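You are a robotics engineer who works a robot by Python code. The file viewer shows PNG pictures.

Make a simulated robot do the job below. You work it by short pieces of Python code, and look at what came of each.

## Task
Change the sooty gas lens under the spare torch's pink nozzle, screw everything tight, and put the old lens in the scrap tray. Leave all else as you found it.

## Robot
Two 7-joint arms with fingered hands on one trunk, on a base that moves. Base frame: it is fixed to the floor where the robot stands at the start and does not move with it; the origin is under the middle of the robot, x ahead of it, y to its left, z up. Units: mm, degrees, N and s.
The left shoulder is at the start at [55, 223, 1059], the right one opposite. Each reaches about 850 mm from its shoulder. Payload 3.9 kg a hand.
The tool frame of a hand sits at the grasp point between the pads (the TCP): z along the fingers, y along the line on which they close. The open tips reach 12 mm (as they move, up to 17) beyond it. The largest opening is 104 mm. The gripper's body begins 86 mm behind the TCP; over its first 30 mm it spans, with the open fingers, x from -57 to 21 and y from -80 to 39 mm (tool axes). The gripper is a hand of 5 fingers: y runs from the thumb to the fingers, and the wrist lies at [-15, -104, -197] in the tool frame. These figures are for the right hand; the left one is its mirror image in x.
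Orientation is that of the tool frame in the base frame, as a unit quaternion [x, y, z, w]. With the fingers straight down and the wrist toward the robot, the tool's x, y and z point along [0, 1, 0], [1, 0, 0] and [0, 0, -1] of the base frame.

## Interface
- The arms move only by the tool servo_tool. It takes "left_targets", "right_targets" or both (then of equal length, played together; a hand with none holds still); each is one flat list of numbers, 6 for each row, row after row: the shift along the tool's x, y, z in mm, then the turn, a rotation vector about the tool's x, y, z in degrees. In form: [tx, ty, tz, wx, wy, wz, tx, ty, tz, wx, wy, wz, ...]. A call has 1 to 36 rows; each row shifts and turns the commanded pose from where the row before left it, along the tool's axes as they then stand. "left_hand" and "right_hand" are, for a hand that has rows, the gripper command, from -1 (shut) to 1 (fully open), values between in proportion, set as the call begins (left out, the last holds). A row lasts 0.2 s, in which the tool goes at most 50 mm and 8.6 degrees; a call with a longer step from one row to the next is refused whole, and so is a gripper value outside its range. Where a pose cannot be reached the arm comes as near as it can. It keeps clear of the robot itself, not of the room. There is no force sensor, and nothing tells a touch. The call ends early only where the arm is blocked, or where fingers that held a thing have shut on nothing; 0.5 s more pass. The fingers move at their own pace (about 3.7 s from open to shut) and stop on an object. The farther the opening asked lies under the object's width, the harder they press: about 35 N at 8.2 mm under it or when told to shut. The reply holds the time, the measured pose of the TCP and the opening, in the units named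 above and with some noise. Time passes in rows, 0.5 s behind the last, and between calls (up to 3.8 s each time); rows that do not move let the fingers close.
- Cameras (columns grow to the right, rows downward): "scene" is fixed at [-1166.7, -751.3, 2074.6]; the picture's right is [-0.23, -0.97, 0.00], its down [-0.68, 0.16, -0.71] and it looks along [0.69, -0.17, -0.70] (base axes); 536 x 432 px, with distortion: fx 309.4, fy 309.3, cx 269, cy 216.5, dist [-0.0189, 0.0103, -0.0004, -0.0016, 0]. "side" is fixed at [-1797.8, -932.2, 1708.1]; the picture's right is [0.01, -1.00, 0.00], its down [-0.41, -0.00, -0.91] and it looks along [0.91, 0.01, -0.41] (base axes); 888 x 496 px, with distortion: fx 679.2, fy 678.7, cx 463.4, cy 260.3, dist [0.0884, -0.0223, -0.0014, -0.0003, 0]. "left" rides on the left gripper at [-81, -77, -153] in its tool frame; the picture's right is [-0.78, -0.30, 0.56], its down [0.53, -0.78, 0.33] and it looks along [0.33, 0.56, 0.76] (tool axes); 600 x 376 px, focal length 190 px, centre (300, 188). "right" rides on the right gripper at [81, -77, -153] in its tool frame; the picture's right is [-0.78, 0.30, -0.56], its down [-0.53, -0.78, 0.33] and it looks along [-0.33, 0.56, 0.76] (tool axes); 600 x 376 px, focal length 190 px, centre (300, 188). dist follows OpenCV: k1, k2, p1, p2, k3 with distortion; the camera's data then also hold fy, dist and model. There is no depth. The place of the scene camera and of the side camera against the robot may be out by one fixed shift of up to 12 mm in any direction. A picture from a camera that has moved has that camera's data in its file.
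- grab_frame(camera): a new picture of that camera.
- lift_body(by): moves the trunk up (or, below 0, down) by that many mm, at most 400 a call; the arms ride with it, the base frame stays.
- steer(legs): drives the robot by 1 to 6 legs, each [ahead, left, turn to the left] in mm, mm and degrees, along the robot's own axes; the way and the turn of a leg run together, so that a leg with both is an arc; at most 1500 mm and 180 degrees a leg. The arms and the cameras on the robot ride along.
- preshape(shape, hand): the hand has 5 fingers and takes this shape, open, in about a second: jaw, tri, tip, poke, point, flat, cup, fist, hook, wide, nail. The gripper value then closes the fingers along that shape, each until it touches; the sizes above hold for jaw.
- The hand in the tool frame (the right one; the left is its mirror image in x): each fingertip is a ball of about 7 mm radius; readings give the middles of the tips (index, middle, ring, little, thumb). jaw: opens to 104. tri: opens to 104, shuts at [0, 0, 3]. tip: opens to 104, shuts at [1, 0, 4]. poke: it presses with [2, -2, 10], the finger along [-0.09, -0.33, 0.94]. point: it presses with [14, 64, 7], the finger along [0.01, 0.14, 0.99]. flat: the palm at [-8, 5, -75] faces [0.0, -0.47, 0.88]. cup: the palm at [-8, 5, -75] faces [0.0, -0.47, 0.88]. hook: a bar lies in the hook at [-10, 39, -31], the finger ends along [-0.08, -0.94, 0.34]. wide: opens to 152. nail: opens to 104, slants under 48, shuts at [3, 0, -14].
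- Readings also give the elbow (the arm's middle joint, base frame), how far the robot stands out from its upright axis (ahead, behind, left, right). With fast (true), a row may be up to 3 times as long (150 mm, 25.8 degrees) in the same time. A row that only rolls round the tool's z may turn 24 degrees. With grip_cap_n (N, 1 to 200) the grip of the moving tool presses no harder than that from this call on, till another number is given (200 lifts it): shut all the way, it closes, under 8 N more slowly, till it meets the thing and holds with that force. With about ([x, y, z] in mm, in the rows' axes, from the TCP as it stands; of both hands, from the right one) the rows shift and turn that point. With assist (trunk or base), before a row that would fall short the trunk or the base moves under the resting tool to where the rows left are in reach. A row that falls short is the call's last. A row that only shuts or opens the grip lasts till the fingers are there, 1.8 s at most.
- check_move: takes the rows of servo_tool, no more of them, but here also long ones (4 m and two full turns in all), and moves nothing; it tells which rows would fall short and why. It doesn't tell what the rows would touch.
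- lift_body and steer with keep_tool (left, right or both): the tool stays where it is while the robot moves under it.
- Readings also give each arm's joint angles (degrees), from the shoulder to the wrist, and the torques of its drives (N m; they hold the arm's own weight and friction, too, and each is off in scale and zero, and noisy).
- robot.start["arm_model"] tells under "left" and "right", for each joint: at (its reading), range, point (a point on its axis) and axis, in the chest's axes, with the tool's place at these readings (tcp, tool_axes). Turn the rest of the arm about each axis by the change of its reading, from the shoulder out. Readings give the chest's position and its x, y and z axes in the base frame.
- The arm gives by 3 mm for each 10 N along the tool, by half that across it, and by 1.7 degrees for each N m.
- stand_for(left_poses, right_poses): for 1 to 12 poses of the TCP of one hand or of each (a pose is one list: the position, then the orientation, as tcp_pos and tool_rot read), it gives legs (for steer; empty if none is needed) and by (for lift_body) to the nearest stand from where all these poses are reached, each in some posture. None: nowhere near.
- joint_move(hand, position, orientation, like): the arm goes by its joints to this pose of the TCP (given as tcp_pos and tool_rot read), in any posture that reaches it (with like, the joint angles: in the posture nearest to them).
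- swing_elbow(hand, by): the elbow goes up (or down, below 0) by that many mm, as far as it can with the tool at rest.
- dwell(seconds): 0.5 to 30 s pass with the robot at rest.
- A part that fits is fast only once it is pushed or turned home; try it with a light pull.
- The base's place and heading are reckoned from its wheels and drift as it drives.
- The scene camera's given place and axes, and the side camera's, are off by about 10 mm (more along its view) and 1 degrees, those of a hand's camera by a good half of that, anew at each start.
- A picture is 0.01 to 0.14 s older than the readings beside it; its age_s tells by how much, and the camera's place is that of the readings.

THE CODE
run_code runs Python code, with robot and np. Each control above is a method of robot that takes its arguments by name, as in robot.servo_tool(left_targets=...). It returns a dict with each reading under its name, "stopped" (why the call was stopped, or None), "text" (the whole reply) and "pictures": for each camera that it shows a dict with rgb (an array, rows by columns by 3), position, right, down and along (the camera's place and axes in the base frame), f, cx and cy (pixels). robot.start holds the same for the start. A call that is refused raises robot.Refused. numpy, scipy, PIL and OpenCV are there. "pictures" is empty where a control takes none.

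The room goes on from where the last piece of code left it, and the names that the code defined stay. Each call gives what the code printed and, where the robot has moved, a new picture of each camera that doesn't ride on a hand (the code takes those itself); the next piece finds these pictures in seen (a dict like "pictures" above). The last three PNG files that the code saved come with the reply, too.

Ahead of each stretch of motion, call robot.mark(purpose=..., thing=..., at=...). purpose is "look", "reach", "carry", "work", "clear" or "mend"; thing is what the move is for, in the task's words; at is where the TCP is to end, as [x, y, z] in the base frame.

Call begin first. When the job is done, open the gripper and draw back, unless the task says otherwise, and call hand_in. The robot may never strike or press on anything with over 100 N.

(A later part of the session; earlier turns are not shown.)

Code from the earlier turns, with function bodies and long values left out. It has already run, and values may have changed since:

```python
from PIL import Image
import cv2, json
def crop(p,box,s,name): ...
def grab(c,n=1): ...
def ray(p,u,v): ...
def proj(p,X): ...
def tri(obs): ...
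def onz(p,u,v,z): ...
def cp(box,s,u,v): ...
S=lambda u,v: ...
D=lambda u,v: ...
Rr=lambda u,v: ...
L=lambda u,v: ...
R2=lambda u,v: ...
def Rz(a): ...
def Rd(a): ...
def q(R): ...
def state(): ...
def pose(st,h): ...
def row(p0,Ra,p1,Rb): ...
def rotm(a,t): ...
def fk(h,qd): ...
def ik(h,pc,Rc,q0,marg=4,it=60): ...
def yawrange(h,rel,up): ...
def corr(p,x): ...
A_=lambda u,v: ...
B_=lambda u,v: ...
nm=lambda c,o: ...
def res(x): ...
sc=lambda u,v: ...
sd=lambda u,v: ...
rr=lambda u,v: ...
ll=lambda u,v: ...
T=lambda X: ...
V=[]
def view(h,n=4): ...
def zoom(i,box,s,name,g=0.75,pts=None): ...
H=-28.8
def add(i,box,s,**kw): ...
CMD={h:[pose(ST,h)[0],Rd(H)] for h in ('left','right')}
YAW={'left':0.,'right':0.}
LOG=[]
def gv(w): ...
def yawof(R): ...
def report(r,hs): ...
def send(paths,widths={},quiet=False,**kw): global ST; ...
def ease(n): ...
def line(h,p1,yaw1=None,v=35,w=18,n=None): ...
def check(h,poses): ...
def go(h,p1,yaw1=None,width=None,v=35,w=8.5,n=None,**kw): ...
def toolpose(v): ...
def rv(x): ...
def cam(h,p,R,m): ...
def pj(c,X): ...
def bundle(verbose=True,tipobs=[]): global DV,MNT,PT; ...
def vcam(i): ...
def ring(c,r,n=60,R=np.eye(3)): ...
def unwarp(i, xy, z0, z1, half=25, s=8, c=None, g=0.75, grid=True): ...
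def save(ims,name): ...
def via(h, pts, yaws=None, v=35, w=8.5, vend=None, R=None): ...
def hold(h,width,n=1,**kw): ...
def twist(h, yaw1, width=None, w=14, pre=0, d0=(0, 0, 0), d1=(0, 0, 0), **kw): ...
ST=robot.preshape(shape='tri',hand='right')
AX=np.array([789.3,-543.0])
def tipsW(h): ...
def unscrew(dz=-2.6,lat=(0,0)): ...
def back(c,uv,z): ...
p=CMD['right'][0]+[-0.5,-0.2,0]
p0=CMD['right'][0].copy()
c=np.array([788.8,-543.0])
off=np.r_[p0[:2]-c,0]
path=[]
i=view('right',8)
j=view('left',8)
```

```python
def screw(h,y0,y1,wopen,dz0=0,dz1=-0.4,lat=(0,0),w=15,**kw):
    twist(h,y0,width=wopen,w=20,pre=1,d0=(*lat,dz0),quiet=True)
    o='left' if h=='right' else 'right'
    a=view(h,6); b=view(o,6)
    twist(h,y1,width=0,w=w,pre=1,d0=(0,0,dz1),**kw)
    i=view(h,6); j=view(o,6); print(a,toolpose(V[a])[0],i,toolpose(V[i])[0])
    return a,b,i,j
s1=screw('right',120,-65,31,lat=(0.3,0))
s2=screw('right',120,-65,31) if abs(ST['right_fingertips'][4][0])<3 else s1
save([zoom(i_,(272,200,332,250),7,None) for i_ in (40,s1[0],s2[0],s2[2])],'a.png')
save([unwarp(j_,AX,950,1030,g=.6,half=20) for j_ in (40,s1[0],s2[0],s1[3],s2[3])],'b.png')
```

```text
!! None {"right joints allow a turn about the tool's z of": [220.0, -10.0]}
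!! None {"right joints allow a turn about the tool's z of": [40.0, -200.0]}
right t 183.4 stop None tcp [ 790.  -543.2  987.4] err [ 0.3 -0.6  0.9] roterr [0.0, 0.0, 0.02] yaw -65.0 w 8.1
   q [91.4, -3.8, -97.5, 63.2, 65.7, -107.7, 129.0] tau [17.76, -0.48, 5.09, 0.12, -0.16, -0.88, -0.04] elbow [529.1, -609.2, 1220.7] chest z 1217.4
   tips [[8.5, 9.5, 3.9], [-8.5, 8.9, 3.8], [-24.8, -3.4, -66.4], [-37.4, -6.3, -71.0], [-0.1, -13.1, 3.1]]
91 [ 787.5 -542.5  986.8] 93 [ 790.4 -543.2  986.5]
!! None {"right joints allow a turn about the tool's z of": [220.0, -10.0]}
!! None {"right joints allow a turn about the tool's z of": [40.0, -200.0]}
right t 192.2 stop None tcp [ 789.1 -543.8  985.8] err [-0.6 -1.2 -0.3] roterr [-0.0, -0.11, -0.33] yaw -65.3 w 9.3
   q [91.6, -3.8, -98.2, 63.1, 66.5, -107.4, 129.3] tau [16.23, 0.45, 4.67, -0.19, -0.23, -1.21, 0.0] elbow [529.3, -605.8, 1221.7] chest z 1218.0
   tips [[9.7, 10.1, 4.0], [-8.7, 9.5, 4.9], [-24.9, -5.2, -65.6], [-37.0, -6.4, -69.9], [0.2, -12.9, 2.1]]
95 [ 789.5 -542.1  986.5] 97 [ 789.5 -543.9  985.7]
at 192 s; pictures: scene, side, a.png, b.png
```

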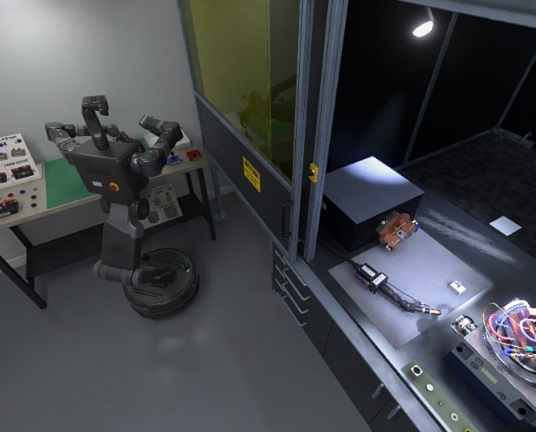

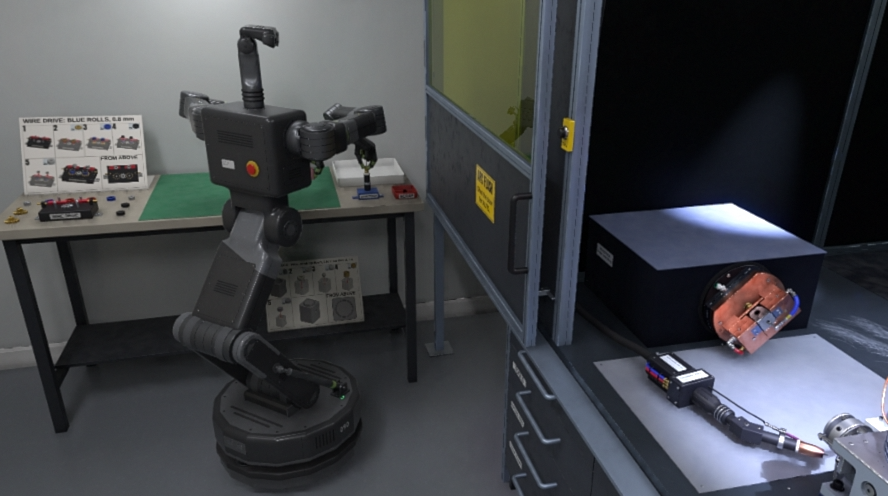

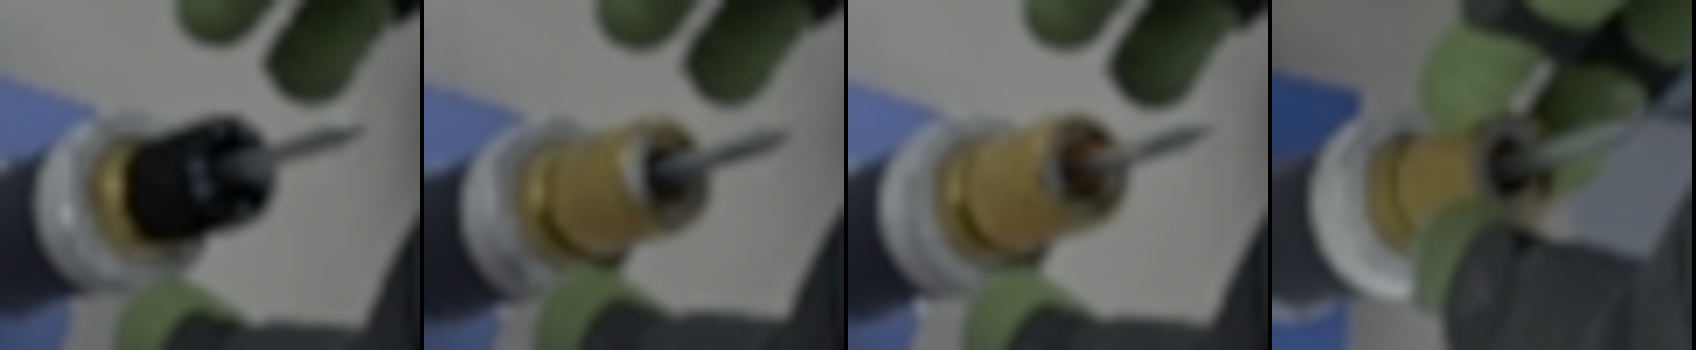

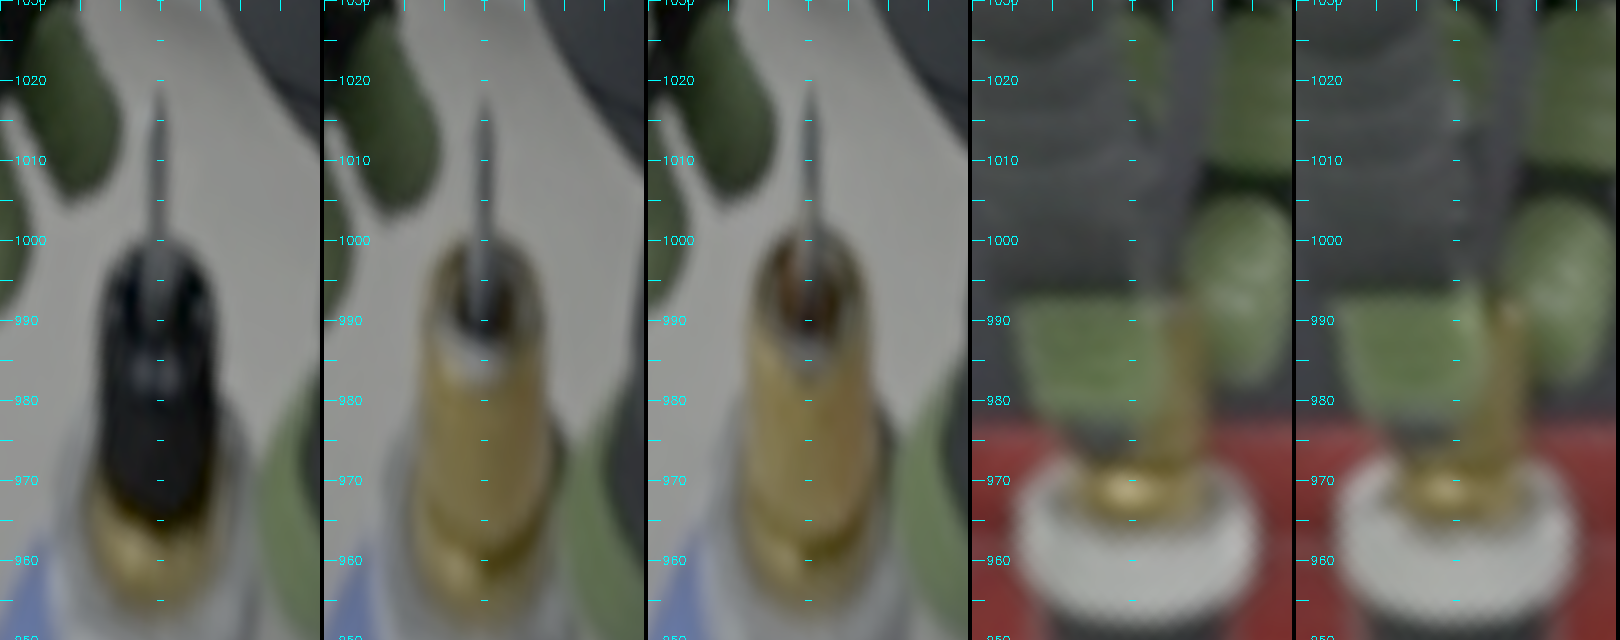

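```python
def topview(i,z,half=11,s=10,g=.45,xy=None,rot=0):
    c=vcam(i); xy=AX if xy is None else xy; a=(np.arange(int(2*half*s))+.5)/s-half
    X=np.stack([a[None,:]+0*a[:,None],-a[:,None]+0*a[None,:],0*a[:,None]+0*a[None,:]],-1)@Rz(rot).T+np.r_[xy,z]
    uv=pj(c,X.reshape(-1,3)).reshape(len(a),len(a),2).astype(np.float32)
    im=cv2.remap((255*(V[i]['rgb']/255.)**g).astype(np.uint8),uv[...,0],uv[...,1],cv2.INTER_CUBIC); cv2.putText(im,str(i),(3,15),0,.5,(0,255,255)); return im
r1=np.hstack([topview(i,z) for i,z in [(29,991),(32,991),(34,991),(40,991.3),(42,991.3),(53,992.3),(61,993.3)]])
r2=np.hstack([topview(i,z) for i,z in [(49,992),(57,993),(65,994),(87,994),(91,993.5),(95,993),(97,993)]])
Image.fromarray(np.vstack([r1,r2])).save('a.png')
```

```text
at 192 s; pictures: a.png
```

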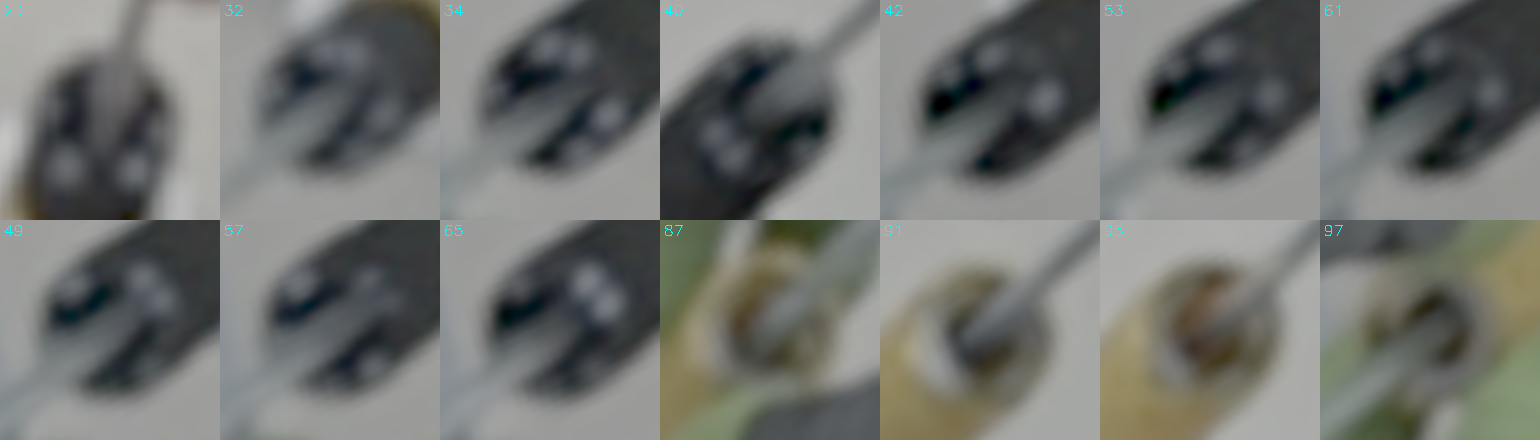

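```python
s3=screw('right',120,-65,31,dz1=-0.3,grip_cap_n=14)
s4=screw('right',120,-65,31,dz1=-0.3) if abs(ST['right_fingertips'][4][0])<2.5 else s3
save([zoom(i_,(272,200,332,250),7,None) for i_ in (s3[0],s3[2],s4[0],s4[2])],'a.png')
save([unwarp(j_,AX,950,1030,g=.6,half=20) for j_ in (40,s1[0],s2[0],s3[0],s4[0])],'b.png')
```

```text
!! None {"right joints allow a turn about the tool's z of": [220.0, -10.0]}
!! None {"right joints allow a turn about the tool's z of": [40.0, -200.0]}
right t 201.3 stop None tcp [ 789.1 -543.6  984.5] err [-0.6 -1.  -1.3] roterr [0.11, -0.0, -0.1] yaw -65.1 w 8.0
   q [91.9, -4.0, -98.7, 62.8, 67.0, -107.0, 129.1] tau [16.99, -0.33, 5.7, -0.2, -0.48, -0.32, 0.14] elbow [529.6, -607.8, 1220.8] chest z 1217.3
   tips [[9.3, 6.7, 3.3], [-9.3, 9.0, 3.5], [-24.7, -4.0, -65.7], [-36.8, -4.7, -69.5], [-0.3, -15.0, 1.7]]
99 [ 788.3 -542.8  985.4] 101 [ 789.6 -543.4  984.7]
!! None {"right joints allow a turn about the tool's z of": [220.0, -10.0]}
!! None {"right joints allow a turn about the tool's z of": [40.0, -200.0]}
right t 210.1 stop None tcp [ 787.5 -543.6  984.8] err [-2.2 -1.  -0.7] roterr [-0.58, -0.1, 0.02] yaw -65.0 w 8.8
   q [91.8, -4.0, -98.9, 63.2, 66.5, -107.1, 129.4] tau [18.24, 1.12, 5.24, -1.29, -1.39, -0.46, 0.21] elbow [528.6, -605.7, 1219.2] chest z 1218.6
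   tips [[7.5, 10.2, 2.7], [-10.4, 7.7, 3.1], [-25.5, -4.4, -65.0], [-36.0, -5.9, -70.2], [-0.7, -13.0, 2.8]]
103 [ 790.1 -542.9  985.8] 105 [ 787.9 -543.3  984.9]
at 210 s; pictures: scene, side, a.png, b.png
```

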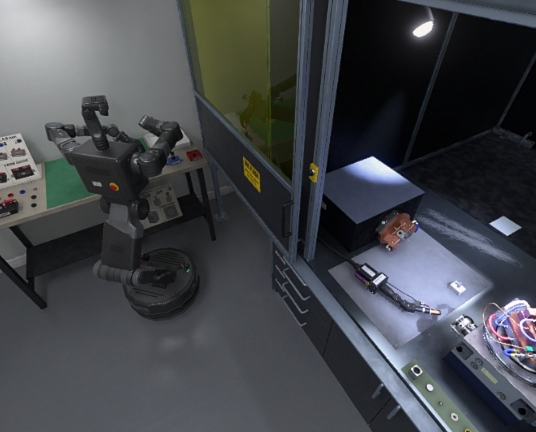

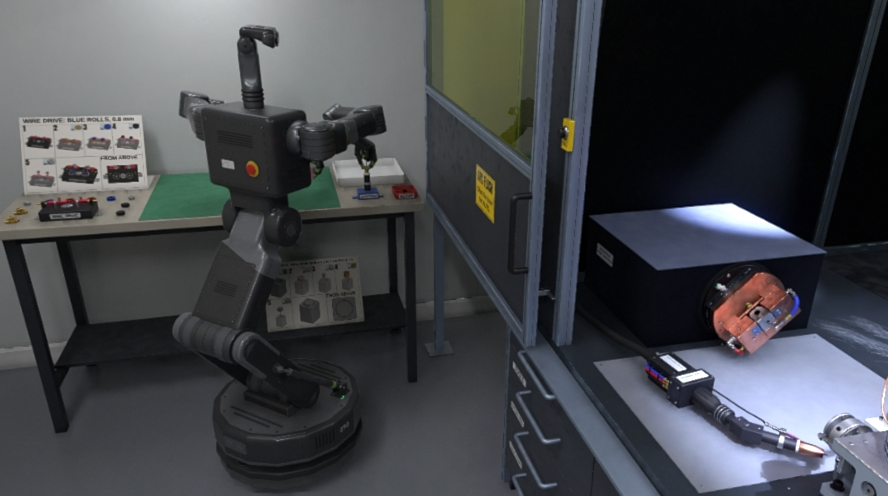

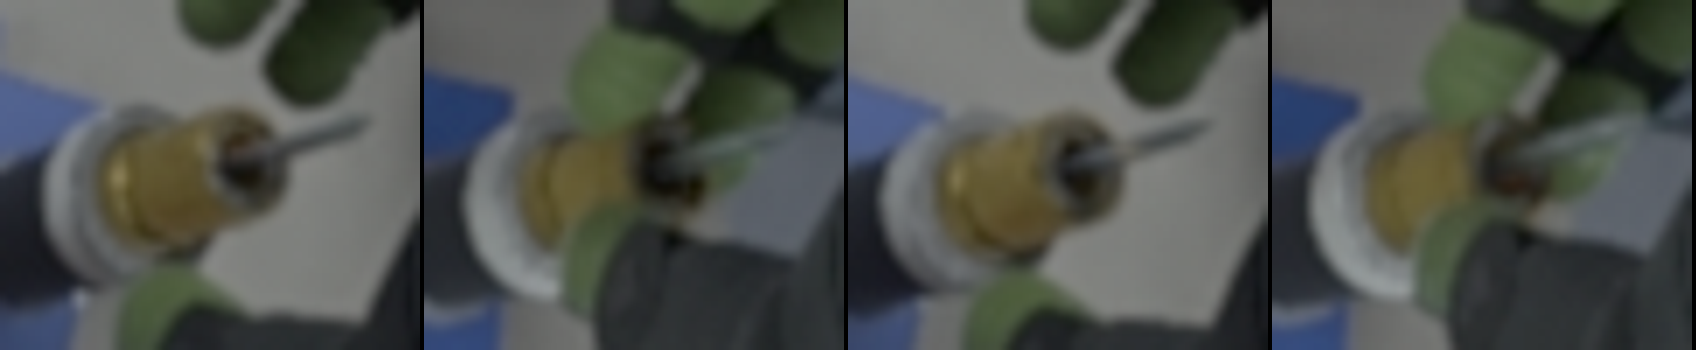

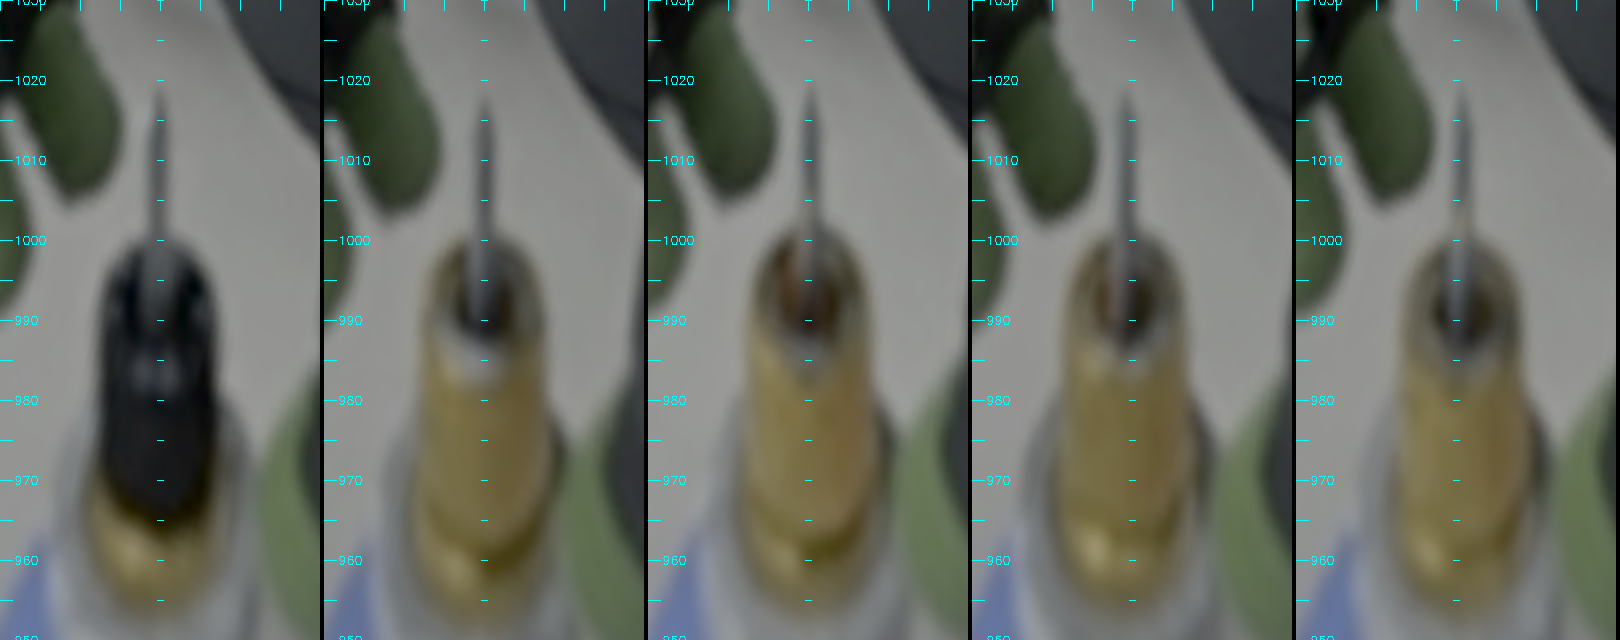

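```python
twist('right',120,width=31,w=20,pre=1,quiet=True)
ids=[view('right',6)]
first=True
for y in (60,15,-25,-65):
    twist('right',y,width=0 if first else None,w=10,pre=1 if first else 0); first=False
    ids.append(view('right',6))
    if ST['right_fingertips'][4][0]<-2.5 or ST['stopped']: break
print(ids)
save([zoom(i_,(277,195,327,255),6.5,None,g=.6) for i_ in ids],'a.png')
```

```text
!! None {"right joints allow a turn about the tool's z of": [220.0, -10.0]}
!! None {"right joints allow a turn about the tool's z of": [160.0, -70.0]}
right t 217.9 stop None tcp [ 789.2 -543.9  985.6] err [-0.5 -1.3  0.1] roterr [0.1, -0.06, -0.02] yaw 60.0 w 7.6
   q [89.0, 25.2, -93.3, 83.0, 90.7, -48.6, -3.0] tau [18.57, 0.47, 7.9, -0.38, -0.33, 0.91, 0.1] elbow [432.5, -740.0, 1206.5] chest z 1217.6
   tips [[8.8, 9.3, 4.1], [-9.2, 8.7, 2.7], [-24.7, -3.8, -66.8], [-36.6, -5.6, -70.1], [0.0, -11.7, 1.5]]
!! None {"right joints allow a turn about the tool's z of": [120.0, -120.0]}
right t 219.5 stop None tcp [ 789.3 -543.4  985.5] err [-0.4 -0.8 -0. ] roterr [-0.02, -0.16, 0.15] yaw 15.2 w 7.6
   q [93.2, 21.0, -99.1, 93.4, 57.3, -63.7, 67.7] tau [17.9, 0.25, 8.48, -0.94, -1.17, 0.42, 0.16] elbow [450.0, -724.1, 1227.9] chest z 1217.7
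   tips [[8.9, 7.6, 3.9], [-9.2, 8.7, 2.7], [-24.7, -3.8, -66.8], [-36.6, -5.6, -70.1], [-1.3, -13.2, 3.6]]
!! None {"right joints allow a turn about the tool's z of": [80.0, -160.0]}
right t 221.1 stop None tcp [ 789.  -542.5  984.6] err [-0.7  0.1 -0.9] roterr [0.07, -0.22, 0.16] yaw -24.8 w 7.6
   q [93.3, 9.3, -99.2, 85.5, 56.7, -89.3, 103.9] tau [17.0, 0.84, 6.75, -1.01, -1.13, -0.28, 0.17] elbow [495.7, -672.9, 1226.1] chest z 1216.8
   tips [[8.9, 7.6, 3.9], [-9.2, 8.7, 2.7], [-24.7, -3.8, -66.8], [-36.6, -5.6, -70.1], [-0.3, -13.5, 3.0]]
!! None {"right joints allow a turn about the tool's z of": [40.0, -200.0]}
right t 222.7 stop None tcp [ 790.7 -543.1  984.5] err [ 1.  -0.5 -1. ] roterr [0.11, -0.23, 0.02] yaw -65.0 w 7.7
   q [89.9, -3.7, -95.4, 63.0, 63.1, -108.7, 128.3] tau [16.29, 1.38, 4.47, 0.72, 0.05, -1.91, -0.06] elbow [525.6, -608.5, 1209.6] chest z 1217.3
   tips [[9.0, 6.3, 2.7], [-8.1, 10.3, 4.3], [-24.7, -3.8, -66.8], [-36.6, -5.6, -70.1], [1.0, -11.7, 1.7]]
[107, 108, 109, 110, 111]
at 223 s; pictures: scene, side, a.png
```

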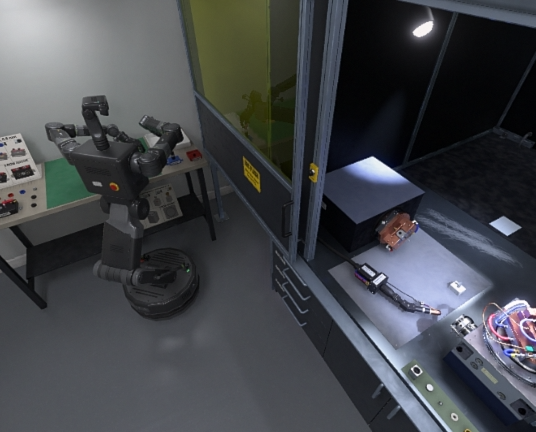

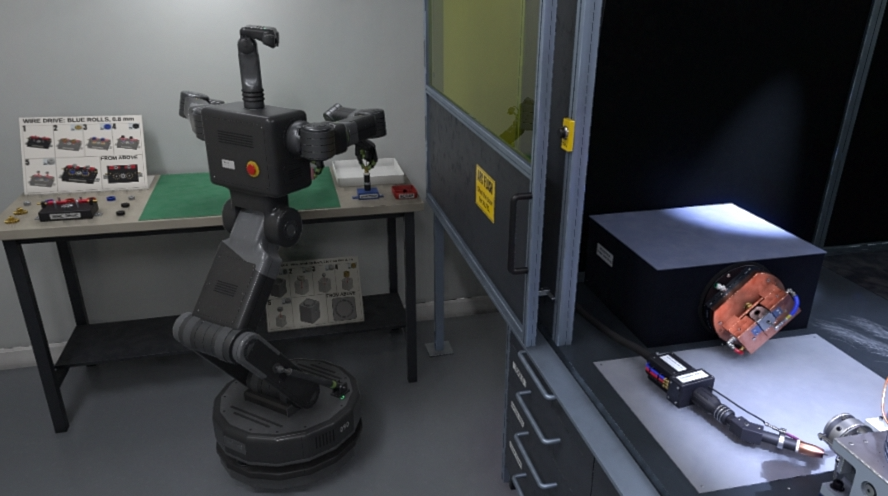

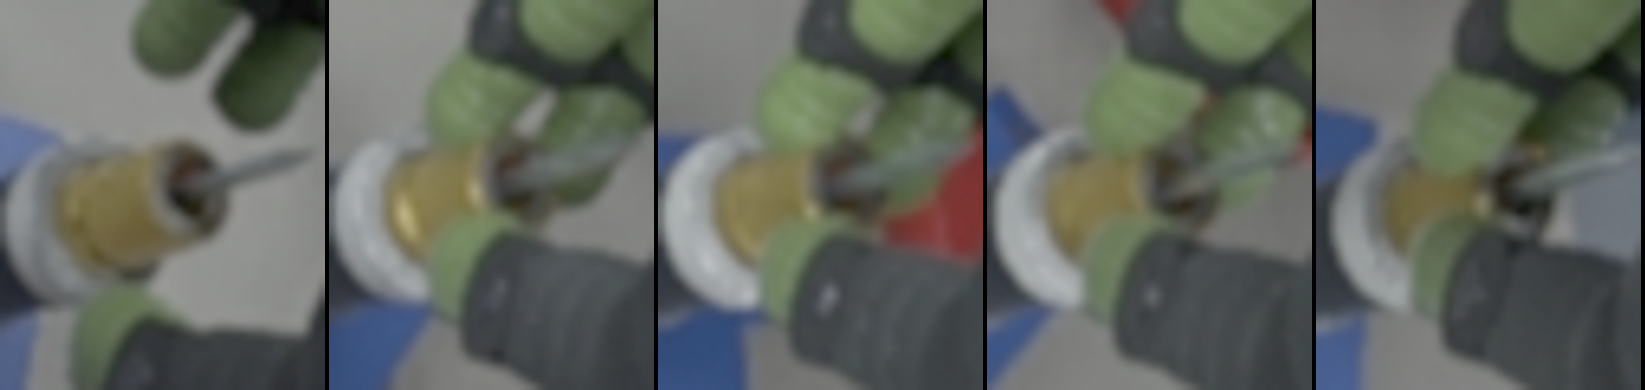

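```python
def jac(r,h):
    p,R,pts,axs=fk(h,r[h+'_joint angles']); c=p+R[:,2]*4
    return np.hstack([np.cross(axs,c-pts)@R/1000,axs@R])   # rows: joints; columns: force, torque in tool axes
def gfeat(r,h):
    p,R,pts,axs=fk(h,r[h+'_joint angles']); g=np.array(r['chest axes'])[:,2]
    cols=[]
    for X,upto in [(pts[3],3),(pts[5],5),(pts[4],5),(p,7),(p+100*R[:,0],7),(p+100*R[:,1],7),(p-100*R[:,2],7)]:
        t=np.einsum('ij,ij->i',axs,np.cross(X-pts,g))/1000; t[upto:]=0; cols.append(t)
    return np.array(cols).T
def wrench(r,h,ref):
    J=jac(r,h); d=np.array(r[h+'_joint torques'])-ref; sg=np.array([.8,.8,.45,.4,.12,.12,.04])
    pri=np.diag(1/np.array([15,15,15,.05,.05,1.]))
    A=np.vstack([J/sg[:,None],pri]); x=np.linalg.lstsq(A,np.r_[d/sg,np.zeros(6)],rcond=None)[0]
    return x,np.sqrt(np.diag(np.linalg.inv(A.T@A)))
def at(h,y): return [l[1] for l in LOG if abs(yawof(pose(l[1],h)[1])-y)<2 and np.linalg.norm(pose(l[1],h)[0]-[*AX,986])<10]
for y in (-65,120):
    rs=at('right',y); fr=np.array([r['right_joint torques'] for r in rs if r['right_gripper_width']>25]); ref=fr.mean(0); print(y,'free',ref.round(2).tolist(),fr.std(0).round(2).tolist())
    for r in rs:
        x,s_=wrench(r,'right',ref); print(r['time_s'],r['right_gripper_width'],x[:3],'Tz %.3f +- %.3f'%(x[5],s_[5]))
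```

```text
-65 free [17.37, 0.01, 5.09, -0.13, -0.65, -0.55, 0.05] [0.33, 0.24, 0.15, 0.12, 0.06, 0.06, 0.03]
80.2 29.0 [-0.   0.1 -0.8] Tz 0.008 +- 0.059
81.0 20.2 [0.5 2.6 0.9] Tz 0.044 +- 0.059
82.8 9.3 [-3.6  2.  -0.5] Tz 0.074 +- 0.059
91.0 33.3 [-0.3 -0.2 -0.1] Tz -0.010 +- 0.059
93.2 7.8 [-0.7 -0.3 -0.2] Tz 0.056 +- 0.059
103.3 32.8 [-0.   0.   0.3] Tz 0.006 +- 0.059
112.2 30.6 [-0.2 -0.4 -0.3] Tz 0.094 +- 0.059
121.0 32.5 [ 0.5  0.  -0.1] Tz -0.025 +- 0.059
130.0 31.1 [-0.2  0.2  0.3] Tz -0.026 +- 0.059
138.8 32.0 [0.3 0.3 0.6] Tz -0.047 +- 0.059
174.4 8.5 [-3.2  2.8 -0.5] Tz 0.111 +- 0.059
183.4 8.1 [-2.5 -1.  -0.8] Tz 0.017 +- 0.059
192.2 9.3 [-3.2  0.8  0.6] Tz 0.088 +- 0.059
201.3 8.0 [ 0.5 -1.3  0.2] Tz 0.118 +- 0.059
210.1 8.8 [ 2.6  2.1 -0.8] Tz 0.047 +- 0.059
222.7 7.7 [-6.5  0.9 -0.8] Tz 0.134 +- 0.059
120 free [19.31, 0.17, 4.58, 1.45, 0.6, -0.03, 0.08] [0.19, 0.38, 0.14, 0.34, 0.04, 0.07, 0.03]
86.8 0.2 [-5.4 -5.7 -2.3] Tz -0.048 +- 0.056
88.1 33.3 [ 0.1  0.  -0.4] Tz -0.083 +- 0.056
99.2 7.4 [-1.4  2.  -6.4] Tz 0.027 +- 0.056
108.0 6.6 [-2.3  1.1 -4.2] Tz -0.060 +- 0.056
116.8 6.2 [-2.5  1.9 -2.9] Tz -0.077 +- 0.056
125.9 7.4 [-3.4 -0.4 -4.4] Tz -0.038 +- 0.056
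134.6 7.4 [-3.8  0.4 -5.6] Tz -0.086 +- 0.056
143.6 8.3 [-0.3  1.9 -1.1] Tz -0.044 +- 0.056
169.3 7.8 [ 2.4 -0.5 -0.2] Tz 0.020 +- 0.056
178.2 30.9 [0.2 0.  0. ] Tz 0.017 +- 0.056
187.5 31.6 [ 0.2 -0.4 -0.3] Tz 0.002 +- 0.056
196.5 31.6 [ 0.1 -0.1  0.1] Tz -0.018 +- 0.056
205.3 32.8 [-0.3  0.2  0.2] Tz 0.043 +- 0.056
214.5 32.7 [-0.3  0.2  0.2] Tz 0.039 +- 0.056
at 223 s; pictures: none, as the robot has not moved
```

```python
twist('right',100,width=31,w=20,pre=1,quiet=True); FREE=ST
ids=[view('right',6)]
hold('right',0,1); ids.append(view('right',6))
for y in (75,45):
    twist('right',y,w=7)
    ids.append(view('right',6))
    if ST['right_fingertips'][4][0]<-2.5 or ST['stopped']: break
print(ids)
save([zoom(i_,(277,195,327,255),8,None,g=.6) for i_ in ids],'a.png')
save([unwarp(j_,AX,940,1030,g=.6,half=20) for j_ in (40,91,103,107,ids[0])],'b.png')
```

```text
!! None {"right joints allow a turn about the tool's z of": [200.0, -30.0]}
!! None {"right joints allow a turn about the tool's z of": [200.0, -30.0]}
right t 228.5 stop None tcp [ 789.9 -543.4  985.7] err [ 0.2 -0.8  0.2] roterr [-0.02, -0.11, -0.07] yaw 99.9 w 6.0
   q [84.7, 15.8, -84.6, 59.1, 115.3, -70.9, -62.5] tau [18.8, 0.93, 6.19, 0.44, 0.21, 0.33, 0.02] elbow [468.4, -701.8, 1185.3] chest z 1216.9
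   tips [[8.5, 8.3, 4.8], [-8.0, 9.0, 3.8], [-23.5, -8.2, -60.7], [-34.5, -8.2, -66.9], [-0.3, -14.2, 2.3]]
!! None {"right joints allow a turn about the tool's z of": [180.0, -60.0]}
right t 230.2 stop None tcp [ 788.1 -543.3  985.6] err [-1.6 -0.7  0.1] roterr [0.04, 0.11, 0.47] yaw 75.5 w 6.3
   q [87.5, 22.9, -90.9, 75.2, 104.6, -53.6, -29.0] tau [17.76, 0.64, 7.25, -0.34, -0.1, 0.72, 0.04] elbow [442.2, -733.2, 1201.9] chest z 1216.7
   tips [[9.2, 6.7, 3.9], [-9.5, 8.7, 3.6], [-24.9, -5.8, -65.1], [-37.1, -4.9, -69.9], [-2.1, -13.2, 2.0]]
!! None {"right joints allow a turn about the tool's z of": [150.0, -90.0]}
right t 232.2 stop None tcp [ 787.7 -538.6  985.8] err [-2.   4.   0.3] roterr [0.37, -0.28, 0.06] yaw 45.1 w 6.3
   q [94.0, 24.7, -101.3, 88.7, 77.9, -45.0, 25.8] tau [18.9, 3.92, 7.18, -3.89, -1.66, 0.05, -0.08] elbow [436.4, -738.5, 1230.8] chest z 1218.9
   tips [[8.6, 4.4, 3.2], [-10.0, 8.7, 4.6], [-24.9, -5.8, -65.1], [-37.1, -4.9, -69.9], [6.9, -8.5, 1.3]]
[112, 113, 114, 115]
at 232 s; pictures: scene, side, a.png, b.png
```

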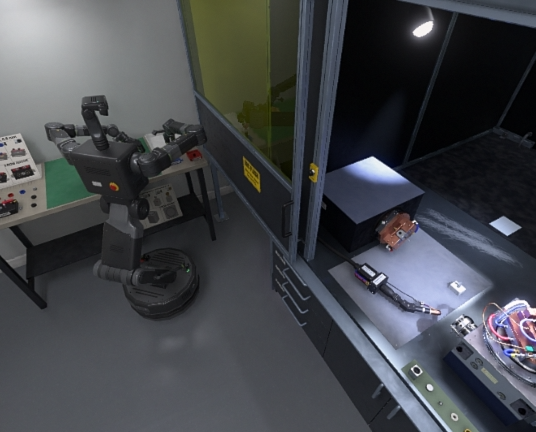

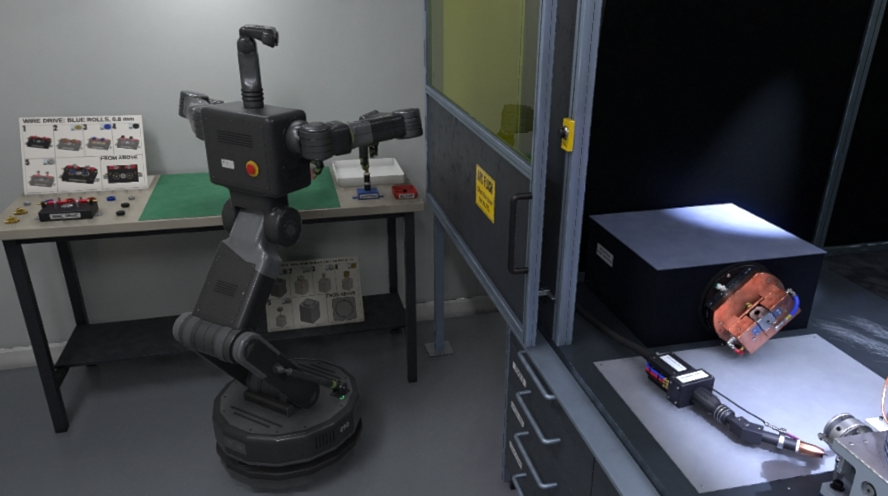

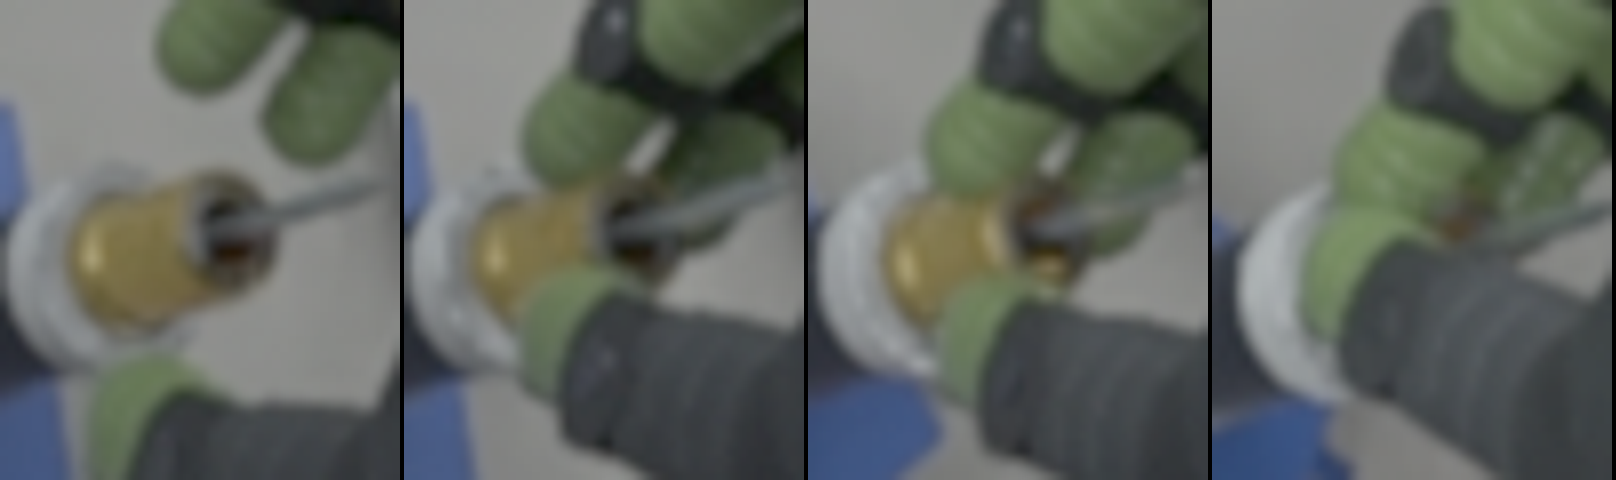

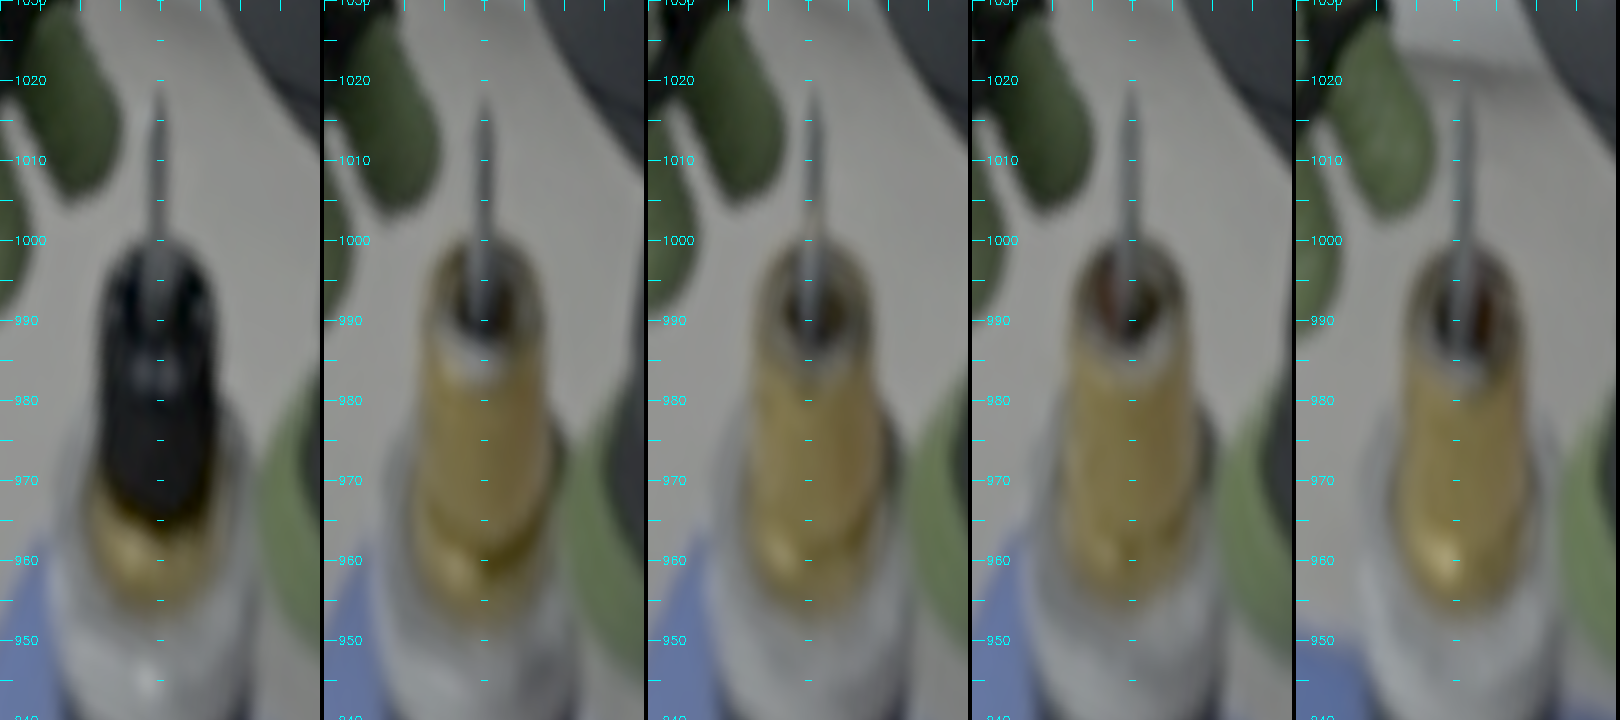

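```python
LOADED=ST
hold('right',31,1); UNL=ST
x,s_=wrench(LOADED,'right',np.array(UNL['right_joint torques'])); print(x[:3],x[5],s_[5])
twist('right',70,w=12); FREE=ST
i=view('right',8); j=view('left',8); print(i,toolpose(V[i])[0])
save([unwarp(j_,AX,940,1030,g=.6,half=20) for j_ in (33,j,34,i)],'b.png')
```

```text
!! None {"right joints allow a turn about the tool's z of": [150.0, -90.0]}
right t 233.9 stop None tcp [ 788.8 -542.1  985.7] err [-0.9  0.5  0.2] roterr [0.11, -0.23, -0.03] yaw 45.0 w 32.3
   q [94.1, 24.8, -101.3, 88.7, 77.8, -45.4, 25.7] tau [16.55, -0.11, 7.38, -0.23, -0.3, 0.62, 0.07] elbow [433.9, -740.2, 1233.3] chest z 1218.9
   tips [[8.7, 23.0, 4.1], [-9.1, 22.0, 3.8], [-24.4, -6.7, -56.3], [-36.2, -7.8, -62.5], [0.6, -22.8, 3.3]]
[-7.9  0.5 -1.5] 0.1602471421524011 0.06011001399465985
!! None {"right joints allow a turn about the tool's z of": [170.0, -60.0]}
right t 235.1 stop None tcp [ 788.7 -544.1  986.1] err [-1.  -1.5  0.6] roterr [-0.06, 0.15, 0.28] yaw 70.3 w 32.2
   q [89.0, 23.7, -93.7, 77.7, 102.1, -50.2, -21.2] tau [17.25, -0.01, 7.41, 0.23, 0.2, 0.58, 0.03] elbow [438.0, -735.2, 1207.1] chest z 1218.8
   tips [[8.7, 23.0, 4.1], [-9.1, 22.0, 3.8], [-25.4, -7.4, -55.4], [-36.2, -7.8, -62.5], [0.6, -22.8, 3.3]]
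116 [ 789.3 -543.9  985.5]
at 235 s; pictures: scene, side, b.png
```

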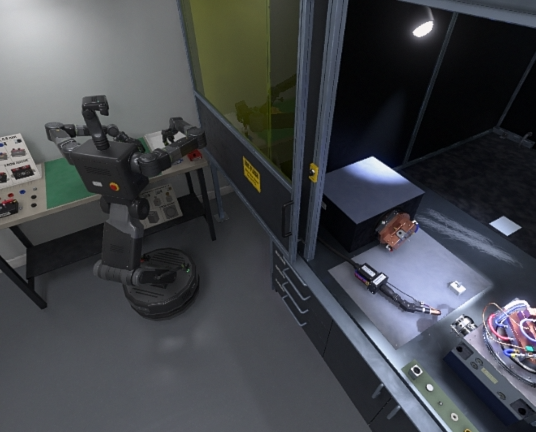

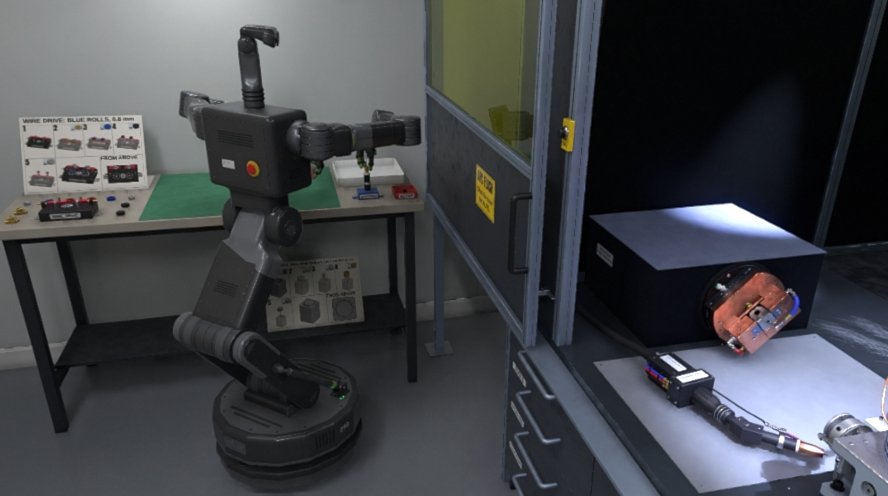

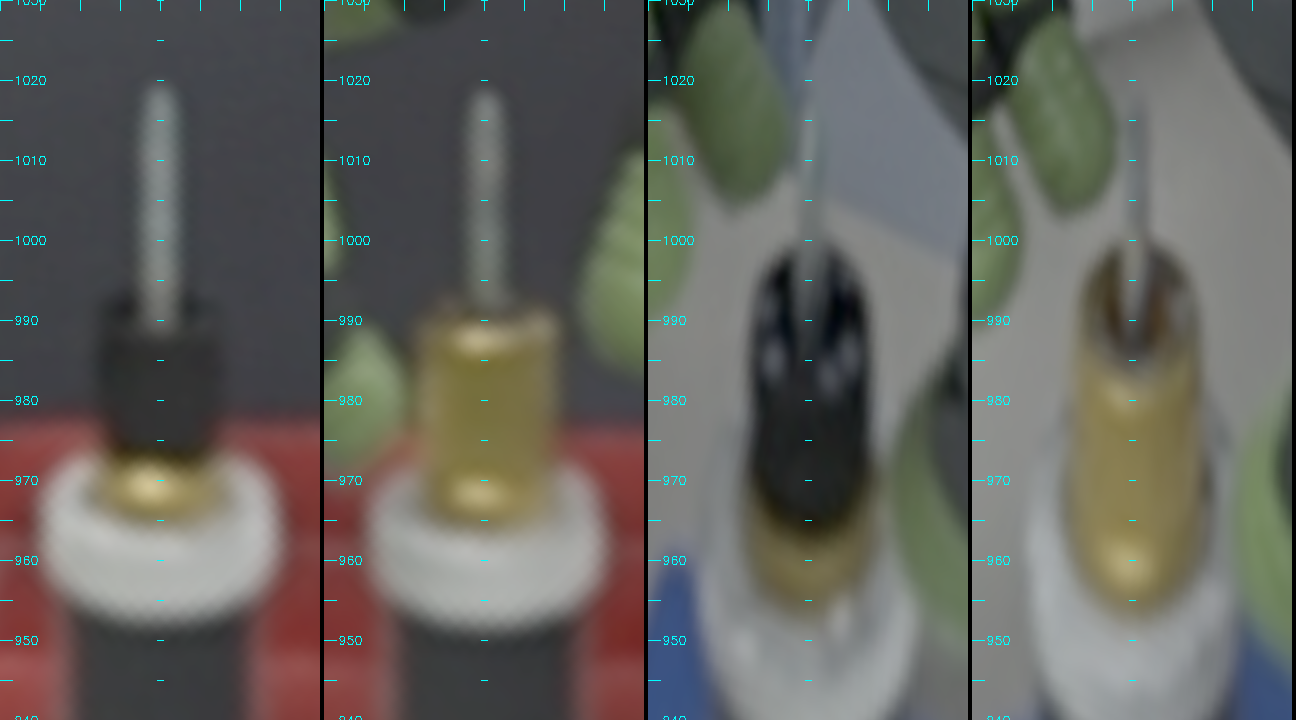

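```python
hold('right',0,1,grip_cap_n=25); ids=[view('right',6)]; RS=[ST]
for y in (55,40):
    p,R=CMD['right']
    go('right',p-1.2*R[:,0],y,n=3); ids.append(view('right',6)); RS.append(ST)
    if abs(ST['right_fingertips'][4][0])>5 or ST['stopped']: break
tf=np.array(FREE['right_joint torques']); tu=np.array(UNL['right_joint torques'])
for r in RS:
    y=yawof(pose(r,'right')[1]); x,s_=wrench(r,'right',tf+(tu-tf)*(70-y)/25); print(round(y),x[:3],round(x[5],3))
save([zoom(i_,(277,195,327,255),8,None,g=.6) for i_ in [116]+ids],'a.png')
```

```text
!! None {"right joints allow a turn about the tool's z of": [170.0, -60.0]}
right t 237.1 stop None tcp [ 788.3 -544.4  985.8] err [-1.4 -1.8  0.3] roterr [-0.01, 0.26, 0.28] yaw 70.3 w 7.3
   q [89.0, 23.7, -93.8, 77.8, 102.0, -50.1, -21.2] tau [17.66, 0.35, 7.71, 0.61, 0.29, 0.75, 0.11] elbow [438.0, -735.2, 1207.1] chest z 1218.8
   tips [[8.6, 9.7, 3.8], [-10.5, 8.4, 4.3], [-24.8, -8.6, -61.5], [-35.7, -7.8, -67.0], [-1.3, -12.2, 2.0]]
!! None {"right joints allow a turn about the tool's z of": [160.0, -80.0]}
right t 238.2 stop None tcp [ 788.5 -546.5  985. ] err [-1.9 -3.  -0.5] roterr [0.04, -0.16, 0.36] yaw 55.4 w 6.2
   q [93.5, 25.0, -100.6, 84.7, 89.9, -43.6, 5.5] tau [18.09, -0.83, 8.9, -0.1, -0.18, 1.97, 0.17] elbow [428.5, -741.7, 1229.3] chest z 1218.5
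   tips [[8.6, 9.7, 3.8], [-9.9, 0.3, -0.4], [-25.2, -4.4, -67.0], [-36.8, -5.0, -70.9], [-3.1, -10.9, 1.3]]
!! None {"right joints allow a turn about the tool's z of": [140.0, -90.0]}
right t 239.4 stop None tcp [ 795.9 -557.6  984.4] err [  4.9 -13.   -1.1] roterr [-0.15, -0.18, -0.49] yaw 39.5 w 0.3
   q [96.4, 24.5, -104.1, 89.0, 74.7, -45.4, 34.1] tau [14.11, -5.42, 7.46, 6.62, 2.16, 1.16, 0.42] elbow [434.7, -737.4, 1243.7] chest z 1219.0
   tips [[8.0, 6.9, 3.1], [-10.2, -7.3, -2.7], [-25.2, -4.4, -67.0], [-36.8, -5.0, -70.9], [2.2, 5.1, -2.4]]
70 [ 0.3  0.4 -0.7] 0.075
55 [-0.2  6.3 -0.4] 0.052
40 [13.  -7.7 -0.8] -0.085
at 239 s; pictures: scene, side, a.png
```

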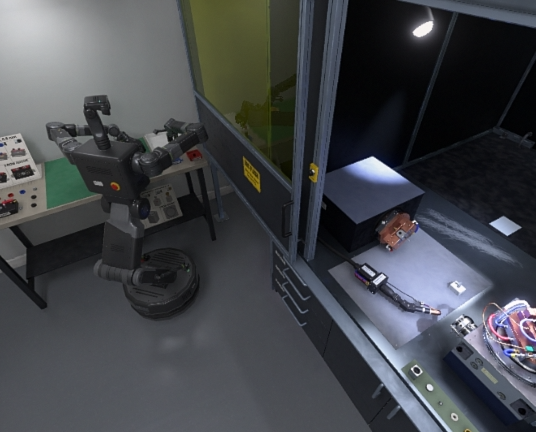

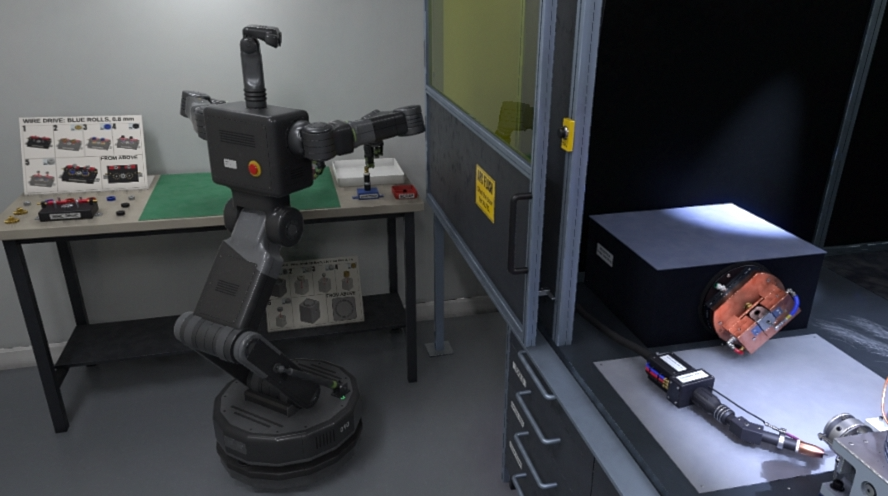

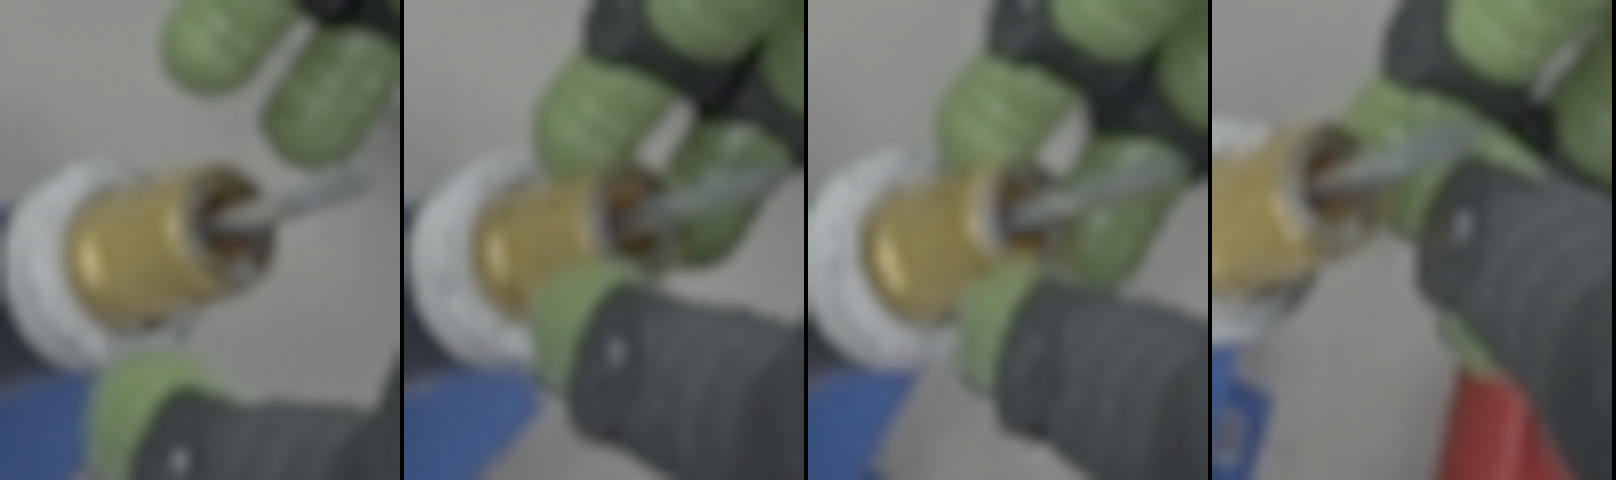

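```python
robot.mark(purpose='mend',thing='new gas lens',at=[789.3,-543,985.5])
send({'right':[tuple(CMD['right'])]+line('right',[790.0,-542.2,985.5],60,w=8)},{'right':32}); YAW['right']=60; FREE=ST
i=view('right',8); j=view('left',8); print(i,toolpose(V[i])[0])
save([unwarp(j_,AX,940,1030,g=.6,half=20) for j_ in (117,j,116,i)],'b.png')
def tcam(h): return cam(h,np.zeros(3),np.eye(3),MNT[h])
def toolview(i,z,half=16,s=12,g=.6,rings=(7.5,4)):
    # picture resampled on the tool's plane at z: x to the right, y up
    c=tcam(V[i]['hand']); a=(np.arange(int(2*half*s))+.5)/s-half
    X=np.stack([a[None,:]+0*a[:,None],-a[:,None]+0*a[None,:],z+0*a[:,None]+0*a[None,:]],-1)
    uv=pj(c,X.reshape(-1,3)).reshape(len(a),len(a),2).astype(np.float32)
    im=cv2.remap((255*(V[i]['rgb']/255.)**g).astype(np.uint8),uv[...,0],uv[...,1],cv2.INTER_CUBIC); cv2.putText(im,str(i),(3,15),0,.5,(0,255,255))
    for r in rings:
        for P_ in ring([0,0,0],r,24): cv2.circle(im,(int(round((P_[0]+half)*s)),int(round((half-P_[1])*s))),1,(0,255,255),-1)
    return im
save([toolview(i_,-5.5) for i_ in (85,108,116,i)],'a.png')
```

```text
!! None {"right joints allow a turn about the tool's z of": [160.0, -70.0]}
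right t 242.0 stop None tcp [ 789.8 -542.4  986.1] err [-0.2 -0.2  0.6] roterr [-0.11, -0.2, -0.02] yaw 60.0 w 31.4
   q [93.6, 24.7, -99.6, 83.3, 94.9, -44.6, -2.7] tau [16.89, 0.8, 7.67, -0.31, 0.05, 0.69, 0.03] elbow [434.1, -739.0, 1225.2] chest z 1214.9
   tips [[8.7, 22.7, 4.0], [-7.8, 23.5, 3.9], [-25.6, -6.0, -55.1], [-36.3, -8.4, -61.7], [0.7, -24.0, 3.3]]
121 [ 790.  -542.7  986. ]
at 242 s; pictures: scene, side, b.png, a.png
```

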